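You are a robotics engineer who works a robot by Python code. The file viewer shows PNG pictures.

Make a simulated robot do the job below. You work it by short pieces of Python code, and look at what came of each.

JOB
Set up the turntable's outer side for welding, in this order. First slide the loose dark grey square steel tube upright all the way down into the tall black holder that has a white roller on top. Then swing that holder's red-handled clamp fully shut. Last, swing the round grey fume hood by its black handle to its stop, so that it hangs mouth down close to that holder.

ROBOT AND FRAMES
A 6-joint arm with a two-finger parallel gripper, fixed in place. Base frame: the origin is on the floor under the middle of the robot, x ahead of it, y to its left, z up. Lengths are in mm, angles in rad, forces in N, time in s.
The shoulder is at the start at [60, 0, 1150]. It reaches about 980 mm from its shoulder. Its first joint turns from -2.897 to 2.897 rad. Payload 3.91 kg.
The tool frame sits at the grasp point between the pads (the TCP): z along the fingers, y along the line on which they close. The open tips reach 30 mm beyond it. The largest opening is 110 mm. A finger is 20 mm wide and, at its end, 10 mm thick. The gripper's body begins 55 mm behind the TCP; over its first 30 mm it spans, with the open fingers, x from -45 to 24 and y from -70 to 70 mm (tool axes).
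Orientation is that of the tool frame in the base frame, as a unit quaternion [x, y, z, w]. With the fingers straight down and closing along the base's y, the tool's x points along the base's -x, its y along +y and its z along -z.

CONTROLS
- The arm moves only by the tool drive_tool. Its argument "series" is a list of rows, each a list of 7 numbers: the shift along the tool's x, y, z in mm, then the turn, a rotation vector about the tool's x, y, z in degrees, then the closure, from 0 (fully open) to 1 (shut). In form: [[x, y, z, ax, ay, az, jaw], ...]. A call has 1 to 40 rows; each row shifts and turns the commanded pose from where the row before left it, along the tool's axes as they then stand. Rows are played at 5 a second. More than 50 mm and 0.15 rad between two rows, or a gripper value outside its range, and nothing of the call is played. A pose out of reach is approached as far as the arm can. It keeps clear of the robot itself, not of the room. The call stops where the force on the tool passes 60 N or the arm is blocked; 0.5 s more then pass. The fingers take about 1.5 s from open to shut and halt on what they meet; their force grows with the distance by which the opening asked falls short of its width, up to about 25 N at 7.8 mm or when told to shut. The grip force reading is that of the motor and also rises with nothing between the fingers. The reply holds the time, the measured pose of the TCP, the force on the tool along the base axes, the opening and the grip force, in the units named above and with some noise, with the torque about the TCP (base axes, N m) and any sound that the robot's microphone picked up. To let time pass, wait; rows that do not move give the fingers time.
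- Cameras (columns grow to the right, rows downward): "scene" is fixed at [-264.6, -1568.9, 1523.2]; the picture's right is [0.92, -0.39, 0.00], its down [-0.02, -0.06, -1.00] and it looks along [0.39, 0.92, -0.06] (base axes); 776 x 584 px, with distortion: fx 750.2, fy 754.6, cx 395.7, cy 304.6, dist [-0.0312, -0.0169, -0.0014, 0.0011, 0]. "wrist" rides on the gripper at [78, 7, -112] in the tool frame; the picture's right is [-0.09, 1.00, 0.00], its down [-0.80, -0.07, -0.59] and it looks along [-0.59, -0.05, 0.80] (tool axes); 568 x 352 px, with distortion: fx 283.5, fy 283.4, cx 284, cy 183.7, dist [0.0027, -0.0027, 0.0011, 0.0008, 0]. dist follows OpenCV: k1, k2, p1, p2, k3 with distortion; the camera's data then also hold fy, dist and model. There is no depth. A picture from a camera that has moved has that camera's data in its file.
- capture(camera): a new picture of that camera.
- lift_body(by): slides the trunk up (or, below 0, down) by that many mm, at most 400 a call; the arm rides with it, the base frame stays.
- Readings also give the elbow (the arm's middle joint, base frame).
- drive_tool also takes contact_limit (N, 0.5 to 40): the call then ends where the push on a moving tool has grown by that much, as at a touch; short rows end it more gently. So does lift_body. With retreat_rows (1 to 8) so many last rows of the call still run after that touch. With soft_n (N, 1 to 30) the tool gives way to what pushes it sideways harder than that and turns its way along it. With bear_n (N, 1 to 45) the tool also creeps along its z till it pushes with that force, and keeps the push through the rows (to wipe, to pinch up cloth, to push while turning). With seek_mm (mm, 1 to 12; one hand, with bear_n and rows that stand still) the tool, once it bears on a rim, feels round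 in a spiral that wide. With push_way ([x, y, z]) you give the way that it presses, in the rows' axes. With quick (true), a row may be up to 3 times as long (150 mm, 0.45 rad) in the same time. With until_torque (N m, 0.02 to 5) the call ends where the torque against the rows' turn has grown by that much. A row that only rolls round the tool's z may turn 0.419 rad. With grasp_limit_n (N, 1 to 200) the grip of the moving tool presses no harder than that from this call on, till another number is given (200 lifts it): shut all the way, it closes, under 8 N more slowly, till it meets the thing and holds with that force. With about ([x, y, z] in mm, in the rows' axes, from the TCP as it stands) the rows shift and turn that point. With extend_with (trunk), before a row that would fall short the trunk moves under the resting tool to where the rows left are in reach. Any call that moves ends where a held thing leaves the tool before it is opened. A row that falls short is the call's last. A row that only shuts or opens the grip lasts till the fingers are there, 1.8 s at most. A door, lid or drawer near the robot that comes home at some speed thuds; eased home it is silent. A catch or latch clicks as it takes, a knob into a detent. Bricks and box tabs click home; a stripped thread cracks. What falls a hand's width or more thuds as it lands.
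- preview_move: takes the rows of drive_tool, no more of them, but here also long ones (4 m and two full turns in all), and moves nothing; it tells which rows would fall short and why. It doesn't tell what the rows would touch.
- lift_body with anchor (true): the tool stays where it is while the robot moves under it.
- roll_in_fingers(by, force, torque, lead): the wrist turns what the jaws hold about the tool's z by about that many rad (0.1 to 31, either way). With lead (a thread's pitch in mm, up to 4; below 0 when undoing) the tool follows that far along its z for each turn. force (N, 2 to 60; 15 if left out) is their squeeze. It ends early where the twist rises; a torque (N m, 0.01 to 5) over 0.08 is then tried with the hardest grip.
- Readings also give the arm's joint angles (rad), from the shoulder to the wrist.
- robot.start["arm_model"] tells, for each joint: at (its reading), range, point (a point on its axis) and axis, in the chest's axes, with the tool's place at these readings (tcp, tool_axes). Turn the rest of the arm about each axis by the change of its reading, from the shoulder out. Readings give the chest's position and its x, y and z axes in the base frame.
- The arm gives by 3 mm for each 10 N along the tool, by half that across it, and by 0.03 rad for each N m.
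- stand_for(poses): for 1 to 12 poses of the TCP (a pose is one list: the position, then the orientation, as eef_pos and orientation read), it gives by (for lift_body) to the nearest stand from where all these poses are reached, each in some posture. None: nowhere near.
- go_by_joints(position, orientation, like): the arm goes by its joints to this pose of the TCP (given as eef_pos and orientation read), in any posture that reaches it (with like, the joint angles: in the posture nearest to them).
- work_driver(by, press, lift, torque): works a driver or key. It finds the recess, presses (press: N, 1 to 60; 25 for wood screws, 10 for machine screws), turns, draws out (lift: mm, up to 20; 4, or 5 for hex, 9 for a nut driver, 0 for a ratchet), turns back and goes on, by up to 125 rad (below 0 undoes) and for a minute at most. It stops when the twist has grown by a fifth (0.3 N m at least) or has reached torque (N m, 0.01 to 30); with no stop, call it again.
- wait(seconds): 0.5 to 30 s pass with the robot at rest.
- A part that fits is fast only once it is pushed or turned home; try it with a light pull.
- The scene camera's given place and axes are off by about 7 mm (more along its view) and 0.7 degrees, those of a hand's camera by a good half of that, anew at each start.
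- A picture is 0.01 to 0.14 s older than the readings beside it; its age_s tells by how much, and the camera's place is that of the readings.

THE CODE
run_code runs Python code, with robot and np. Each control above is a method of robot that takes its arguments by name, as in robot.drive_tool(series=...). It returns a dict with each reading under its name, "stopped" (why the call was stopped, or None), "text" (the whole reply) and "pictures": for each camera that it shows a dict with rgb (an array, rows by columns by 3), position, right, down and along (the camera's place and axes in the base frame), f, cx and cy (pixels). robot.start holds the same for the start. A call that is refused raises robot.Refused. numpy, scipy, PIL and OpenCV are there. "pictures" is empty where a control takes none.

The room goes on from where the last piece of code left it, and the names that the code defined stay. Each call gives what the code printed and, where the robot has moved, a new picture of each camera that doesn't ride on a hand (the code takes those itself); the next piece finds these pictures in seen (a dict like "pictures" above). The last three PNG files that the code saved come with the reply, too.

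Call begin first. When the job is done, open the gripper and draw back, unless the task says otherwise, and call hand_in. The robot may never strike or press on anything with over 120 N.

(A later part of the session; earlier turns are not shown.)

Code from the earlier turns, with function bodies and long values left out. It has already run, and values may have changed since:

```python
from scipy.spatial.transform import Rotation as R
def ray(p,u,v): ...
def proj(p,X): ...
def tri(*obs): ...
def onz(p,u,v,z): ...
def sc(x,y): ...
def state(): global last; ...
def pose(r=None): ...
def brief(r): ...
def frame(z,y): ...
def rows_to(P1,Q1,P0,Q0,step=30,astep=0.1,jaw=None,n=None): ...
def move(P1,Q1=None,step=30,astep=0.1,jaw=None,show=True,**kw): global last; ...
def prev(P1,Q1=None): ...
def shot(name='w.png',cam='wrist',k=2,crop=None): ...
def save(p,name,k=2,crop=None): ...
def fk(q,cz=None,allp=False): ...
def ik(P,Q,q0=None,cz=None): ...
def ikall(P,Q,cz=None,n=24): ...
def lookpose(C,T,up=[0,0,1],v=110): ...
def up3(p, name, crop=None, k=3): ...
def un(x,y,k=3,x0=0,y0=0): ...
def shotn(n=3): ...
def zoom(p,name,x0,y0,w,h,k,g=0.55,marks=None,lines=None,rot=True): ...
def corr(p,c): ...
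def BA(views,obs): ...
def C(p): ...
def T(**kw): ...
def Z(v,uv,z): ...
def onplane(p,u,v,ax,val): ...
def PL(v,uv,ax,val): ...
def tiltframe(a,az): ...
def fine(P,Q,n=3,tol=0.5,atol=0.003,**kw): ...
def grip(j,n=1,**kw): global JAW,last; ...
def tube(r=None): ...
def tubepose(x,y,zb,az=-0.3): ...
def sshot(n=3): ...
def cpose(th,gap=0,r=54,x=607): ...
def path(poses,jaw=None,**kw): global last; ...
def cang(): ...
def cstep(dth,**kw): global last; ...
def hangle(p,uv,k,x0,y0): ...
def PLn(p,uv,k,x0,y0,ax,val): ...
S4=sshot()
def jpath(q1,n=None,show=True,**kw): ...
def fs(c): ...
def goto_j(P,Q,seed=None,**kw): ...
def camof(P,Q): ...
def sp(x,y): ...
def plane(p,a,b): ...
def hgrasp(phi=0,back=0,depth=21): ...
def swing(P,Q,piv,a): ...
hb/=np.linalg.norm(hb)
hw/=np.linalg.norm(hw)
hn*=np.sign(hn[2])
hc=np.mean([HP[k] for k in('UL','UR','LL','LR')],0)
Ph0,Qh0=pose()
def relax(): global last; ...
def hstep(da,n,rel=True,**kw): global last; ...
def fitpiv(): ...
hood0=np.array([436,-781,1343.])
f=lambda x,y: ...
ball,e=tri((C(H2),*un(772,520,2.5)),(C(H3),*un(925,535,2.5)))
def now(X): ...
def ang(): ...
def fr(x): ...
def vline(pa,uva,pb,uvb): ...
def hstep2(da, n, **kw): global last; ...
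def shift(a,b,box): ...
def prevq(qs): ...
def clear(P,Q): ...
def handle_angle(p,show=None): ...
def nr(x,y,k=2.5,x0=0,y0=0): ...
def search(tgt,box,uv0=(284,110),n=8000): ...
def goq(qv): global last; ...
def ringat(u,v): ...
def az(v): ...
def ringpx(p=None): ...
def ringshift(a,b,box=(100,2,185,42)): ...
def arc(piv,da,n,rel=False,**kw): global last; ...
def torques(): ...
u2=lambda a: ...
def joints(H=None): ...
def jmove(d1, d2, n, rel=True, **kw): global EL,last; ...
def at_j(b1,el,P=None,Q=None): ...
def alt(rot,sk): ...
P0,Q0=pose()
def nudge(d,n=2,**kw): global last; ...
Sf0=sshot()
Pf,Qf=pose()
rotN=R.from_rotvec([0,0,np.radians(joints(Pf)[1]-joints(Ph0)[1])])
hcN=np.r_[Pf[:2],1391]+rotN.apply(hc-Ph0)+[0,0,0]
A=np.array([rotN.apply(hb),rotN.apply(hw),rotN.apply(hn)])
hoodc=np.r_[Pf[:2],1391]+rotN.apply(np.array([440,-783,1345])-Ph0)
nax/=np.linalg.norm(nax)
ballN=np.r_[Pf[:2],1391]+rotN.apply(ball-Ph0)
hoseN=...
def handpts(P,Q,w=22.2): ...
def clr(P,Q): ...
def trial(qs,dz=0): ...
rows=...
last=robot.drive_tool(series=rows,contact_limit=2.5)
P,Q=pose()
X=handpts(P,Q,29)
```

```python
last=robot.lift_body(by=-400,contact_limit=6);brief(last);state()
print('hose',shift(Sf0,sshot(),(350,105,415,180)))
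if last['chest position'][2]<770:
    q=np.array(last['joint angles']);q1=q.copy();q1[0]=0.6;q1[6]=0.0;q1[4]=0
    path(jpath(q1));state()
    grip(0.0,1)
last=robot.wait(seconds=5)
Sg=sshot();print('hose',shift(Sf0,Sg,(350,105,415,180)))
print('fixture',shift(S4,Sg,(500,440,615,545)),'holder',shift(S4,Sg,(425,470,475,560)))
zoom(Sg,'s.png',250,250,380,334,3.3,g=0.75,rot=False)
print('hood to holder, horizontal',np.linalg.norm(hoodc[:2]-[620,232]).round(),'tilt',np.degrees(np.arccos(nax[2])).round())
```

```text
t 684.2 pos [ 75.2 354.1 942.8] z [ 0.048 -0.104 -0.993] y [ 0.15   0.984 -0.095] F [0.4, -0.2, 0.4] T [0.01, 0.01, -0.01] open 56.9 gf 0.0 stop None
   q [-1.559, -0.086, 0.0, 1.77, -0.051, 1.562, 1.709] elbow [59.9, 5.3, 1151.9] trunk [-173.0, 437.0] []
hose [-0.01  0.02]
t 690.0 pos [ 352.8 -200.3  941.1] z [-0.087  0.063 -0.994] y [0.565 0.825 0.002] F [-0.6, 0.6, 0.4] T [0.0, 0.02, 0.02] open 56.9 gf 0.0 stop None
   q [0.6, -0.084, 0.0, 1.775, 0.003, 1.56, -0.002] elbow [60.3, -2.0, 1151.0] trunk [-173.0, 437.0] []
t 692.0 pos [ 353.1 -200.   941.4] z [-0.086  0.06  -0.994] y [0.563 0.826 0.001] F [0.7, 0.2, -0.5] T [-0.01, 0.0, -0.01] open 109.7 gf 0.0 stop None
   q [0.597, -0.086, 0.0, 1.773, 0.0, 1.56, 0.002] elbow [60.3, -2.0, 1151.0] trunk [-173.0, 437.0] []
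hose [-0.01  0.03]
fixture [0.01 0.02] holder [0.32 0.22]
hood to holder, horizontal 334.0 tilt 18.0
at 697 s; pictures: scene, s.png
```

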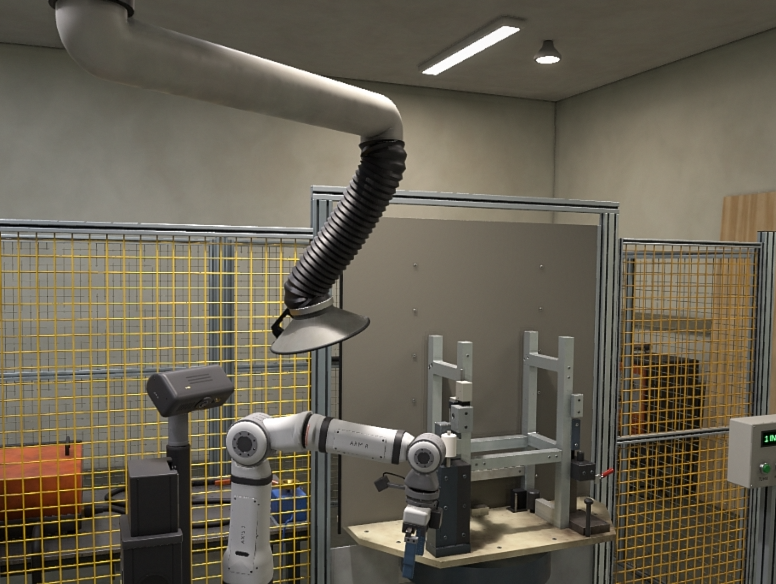

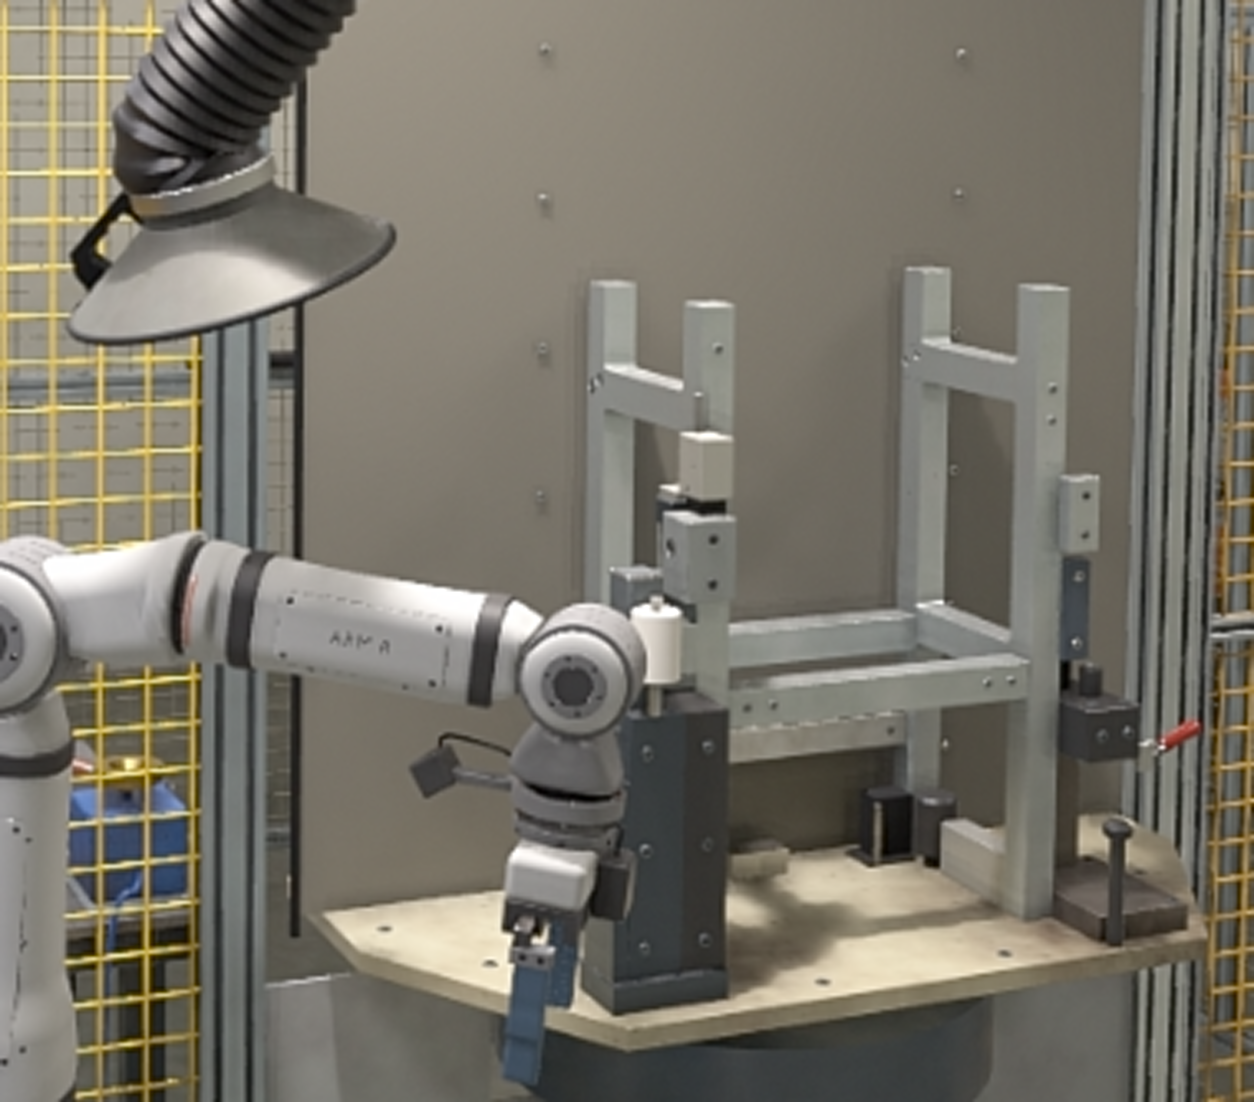

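```python
q=np.array(last['joint angles']);q1=q.copy();q1[0]=1.3
path(jpath(q1));state()
Sh=sshot();print('hose',shift(Sf0,Sh,(350,105,415,180)),'clamp handle',shift(S4,Sh,(420,456,433,474)))
zoom(Sh,'s.png',390,400,110,165,6,g=0.75,rot=False)
```

```text
t 699.1 pos [ 155.2 -339.9  941. ] z [-0.022  0.097 -0.995] y [0.963 0.268 0.005] F [-0.5, -0.3, -0.3] T [-0.01, -0.01, 0.03] open 109.7 gf 0.1 stop None
   q [1.3, -0.093, 0.0, 1.777, 0.003, 1.559, 0.0] elbow [58.6, -2.7, 1150.2] trunk [-173.0, 437.0] []
hose [-0.02  0.03] clamp handle [ 0.02 -0.02]
at 700 s; pictures: scene, s.png
```

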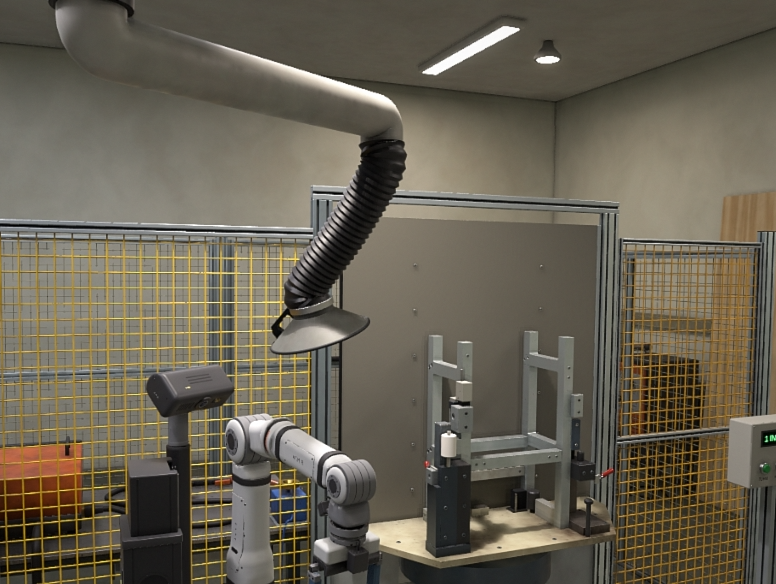

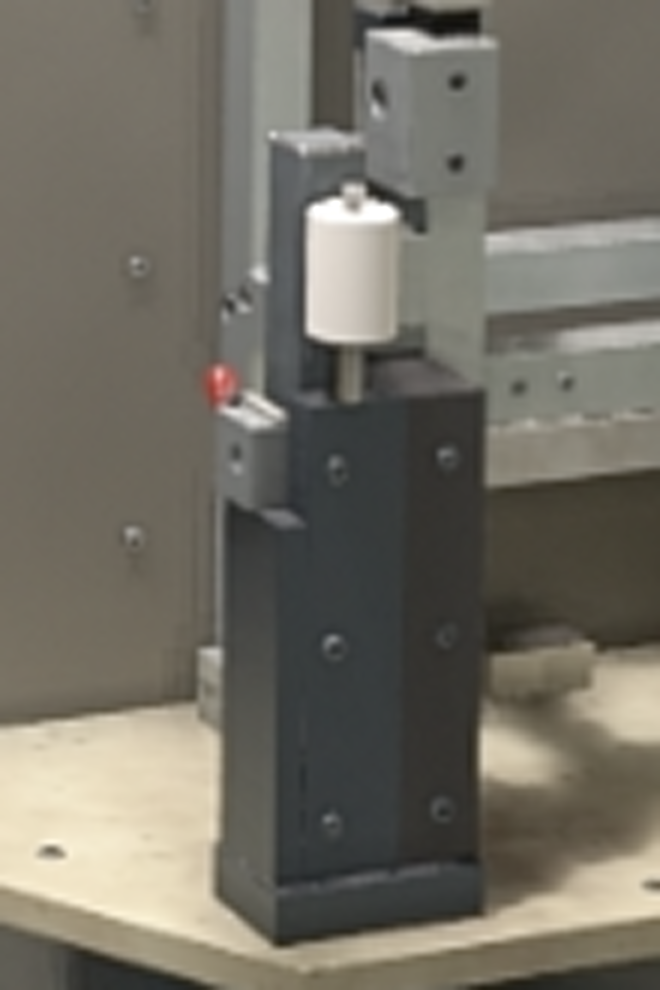

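Request:
hand_in()

```text
Handed in.
```

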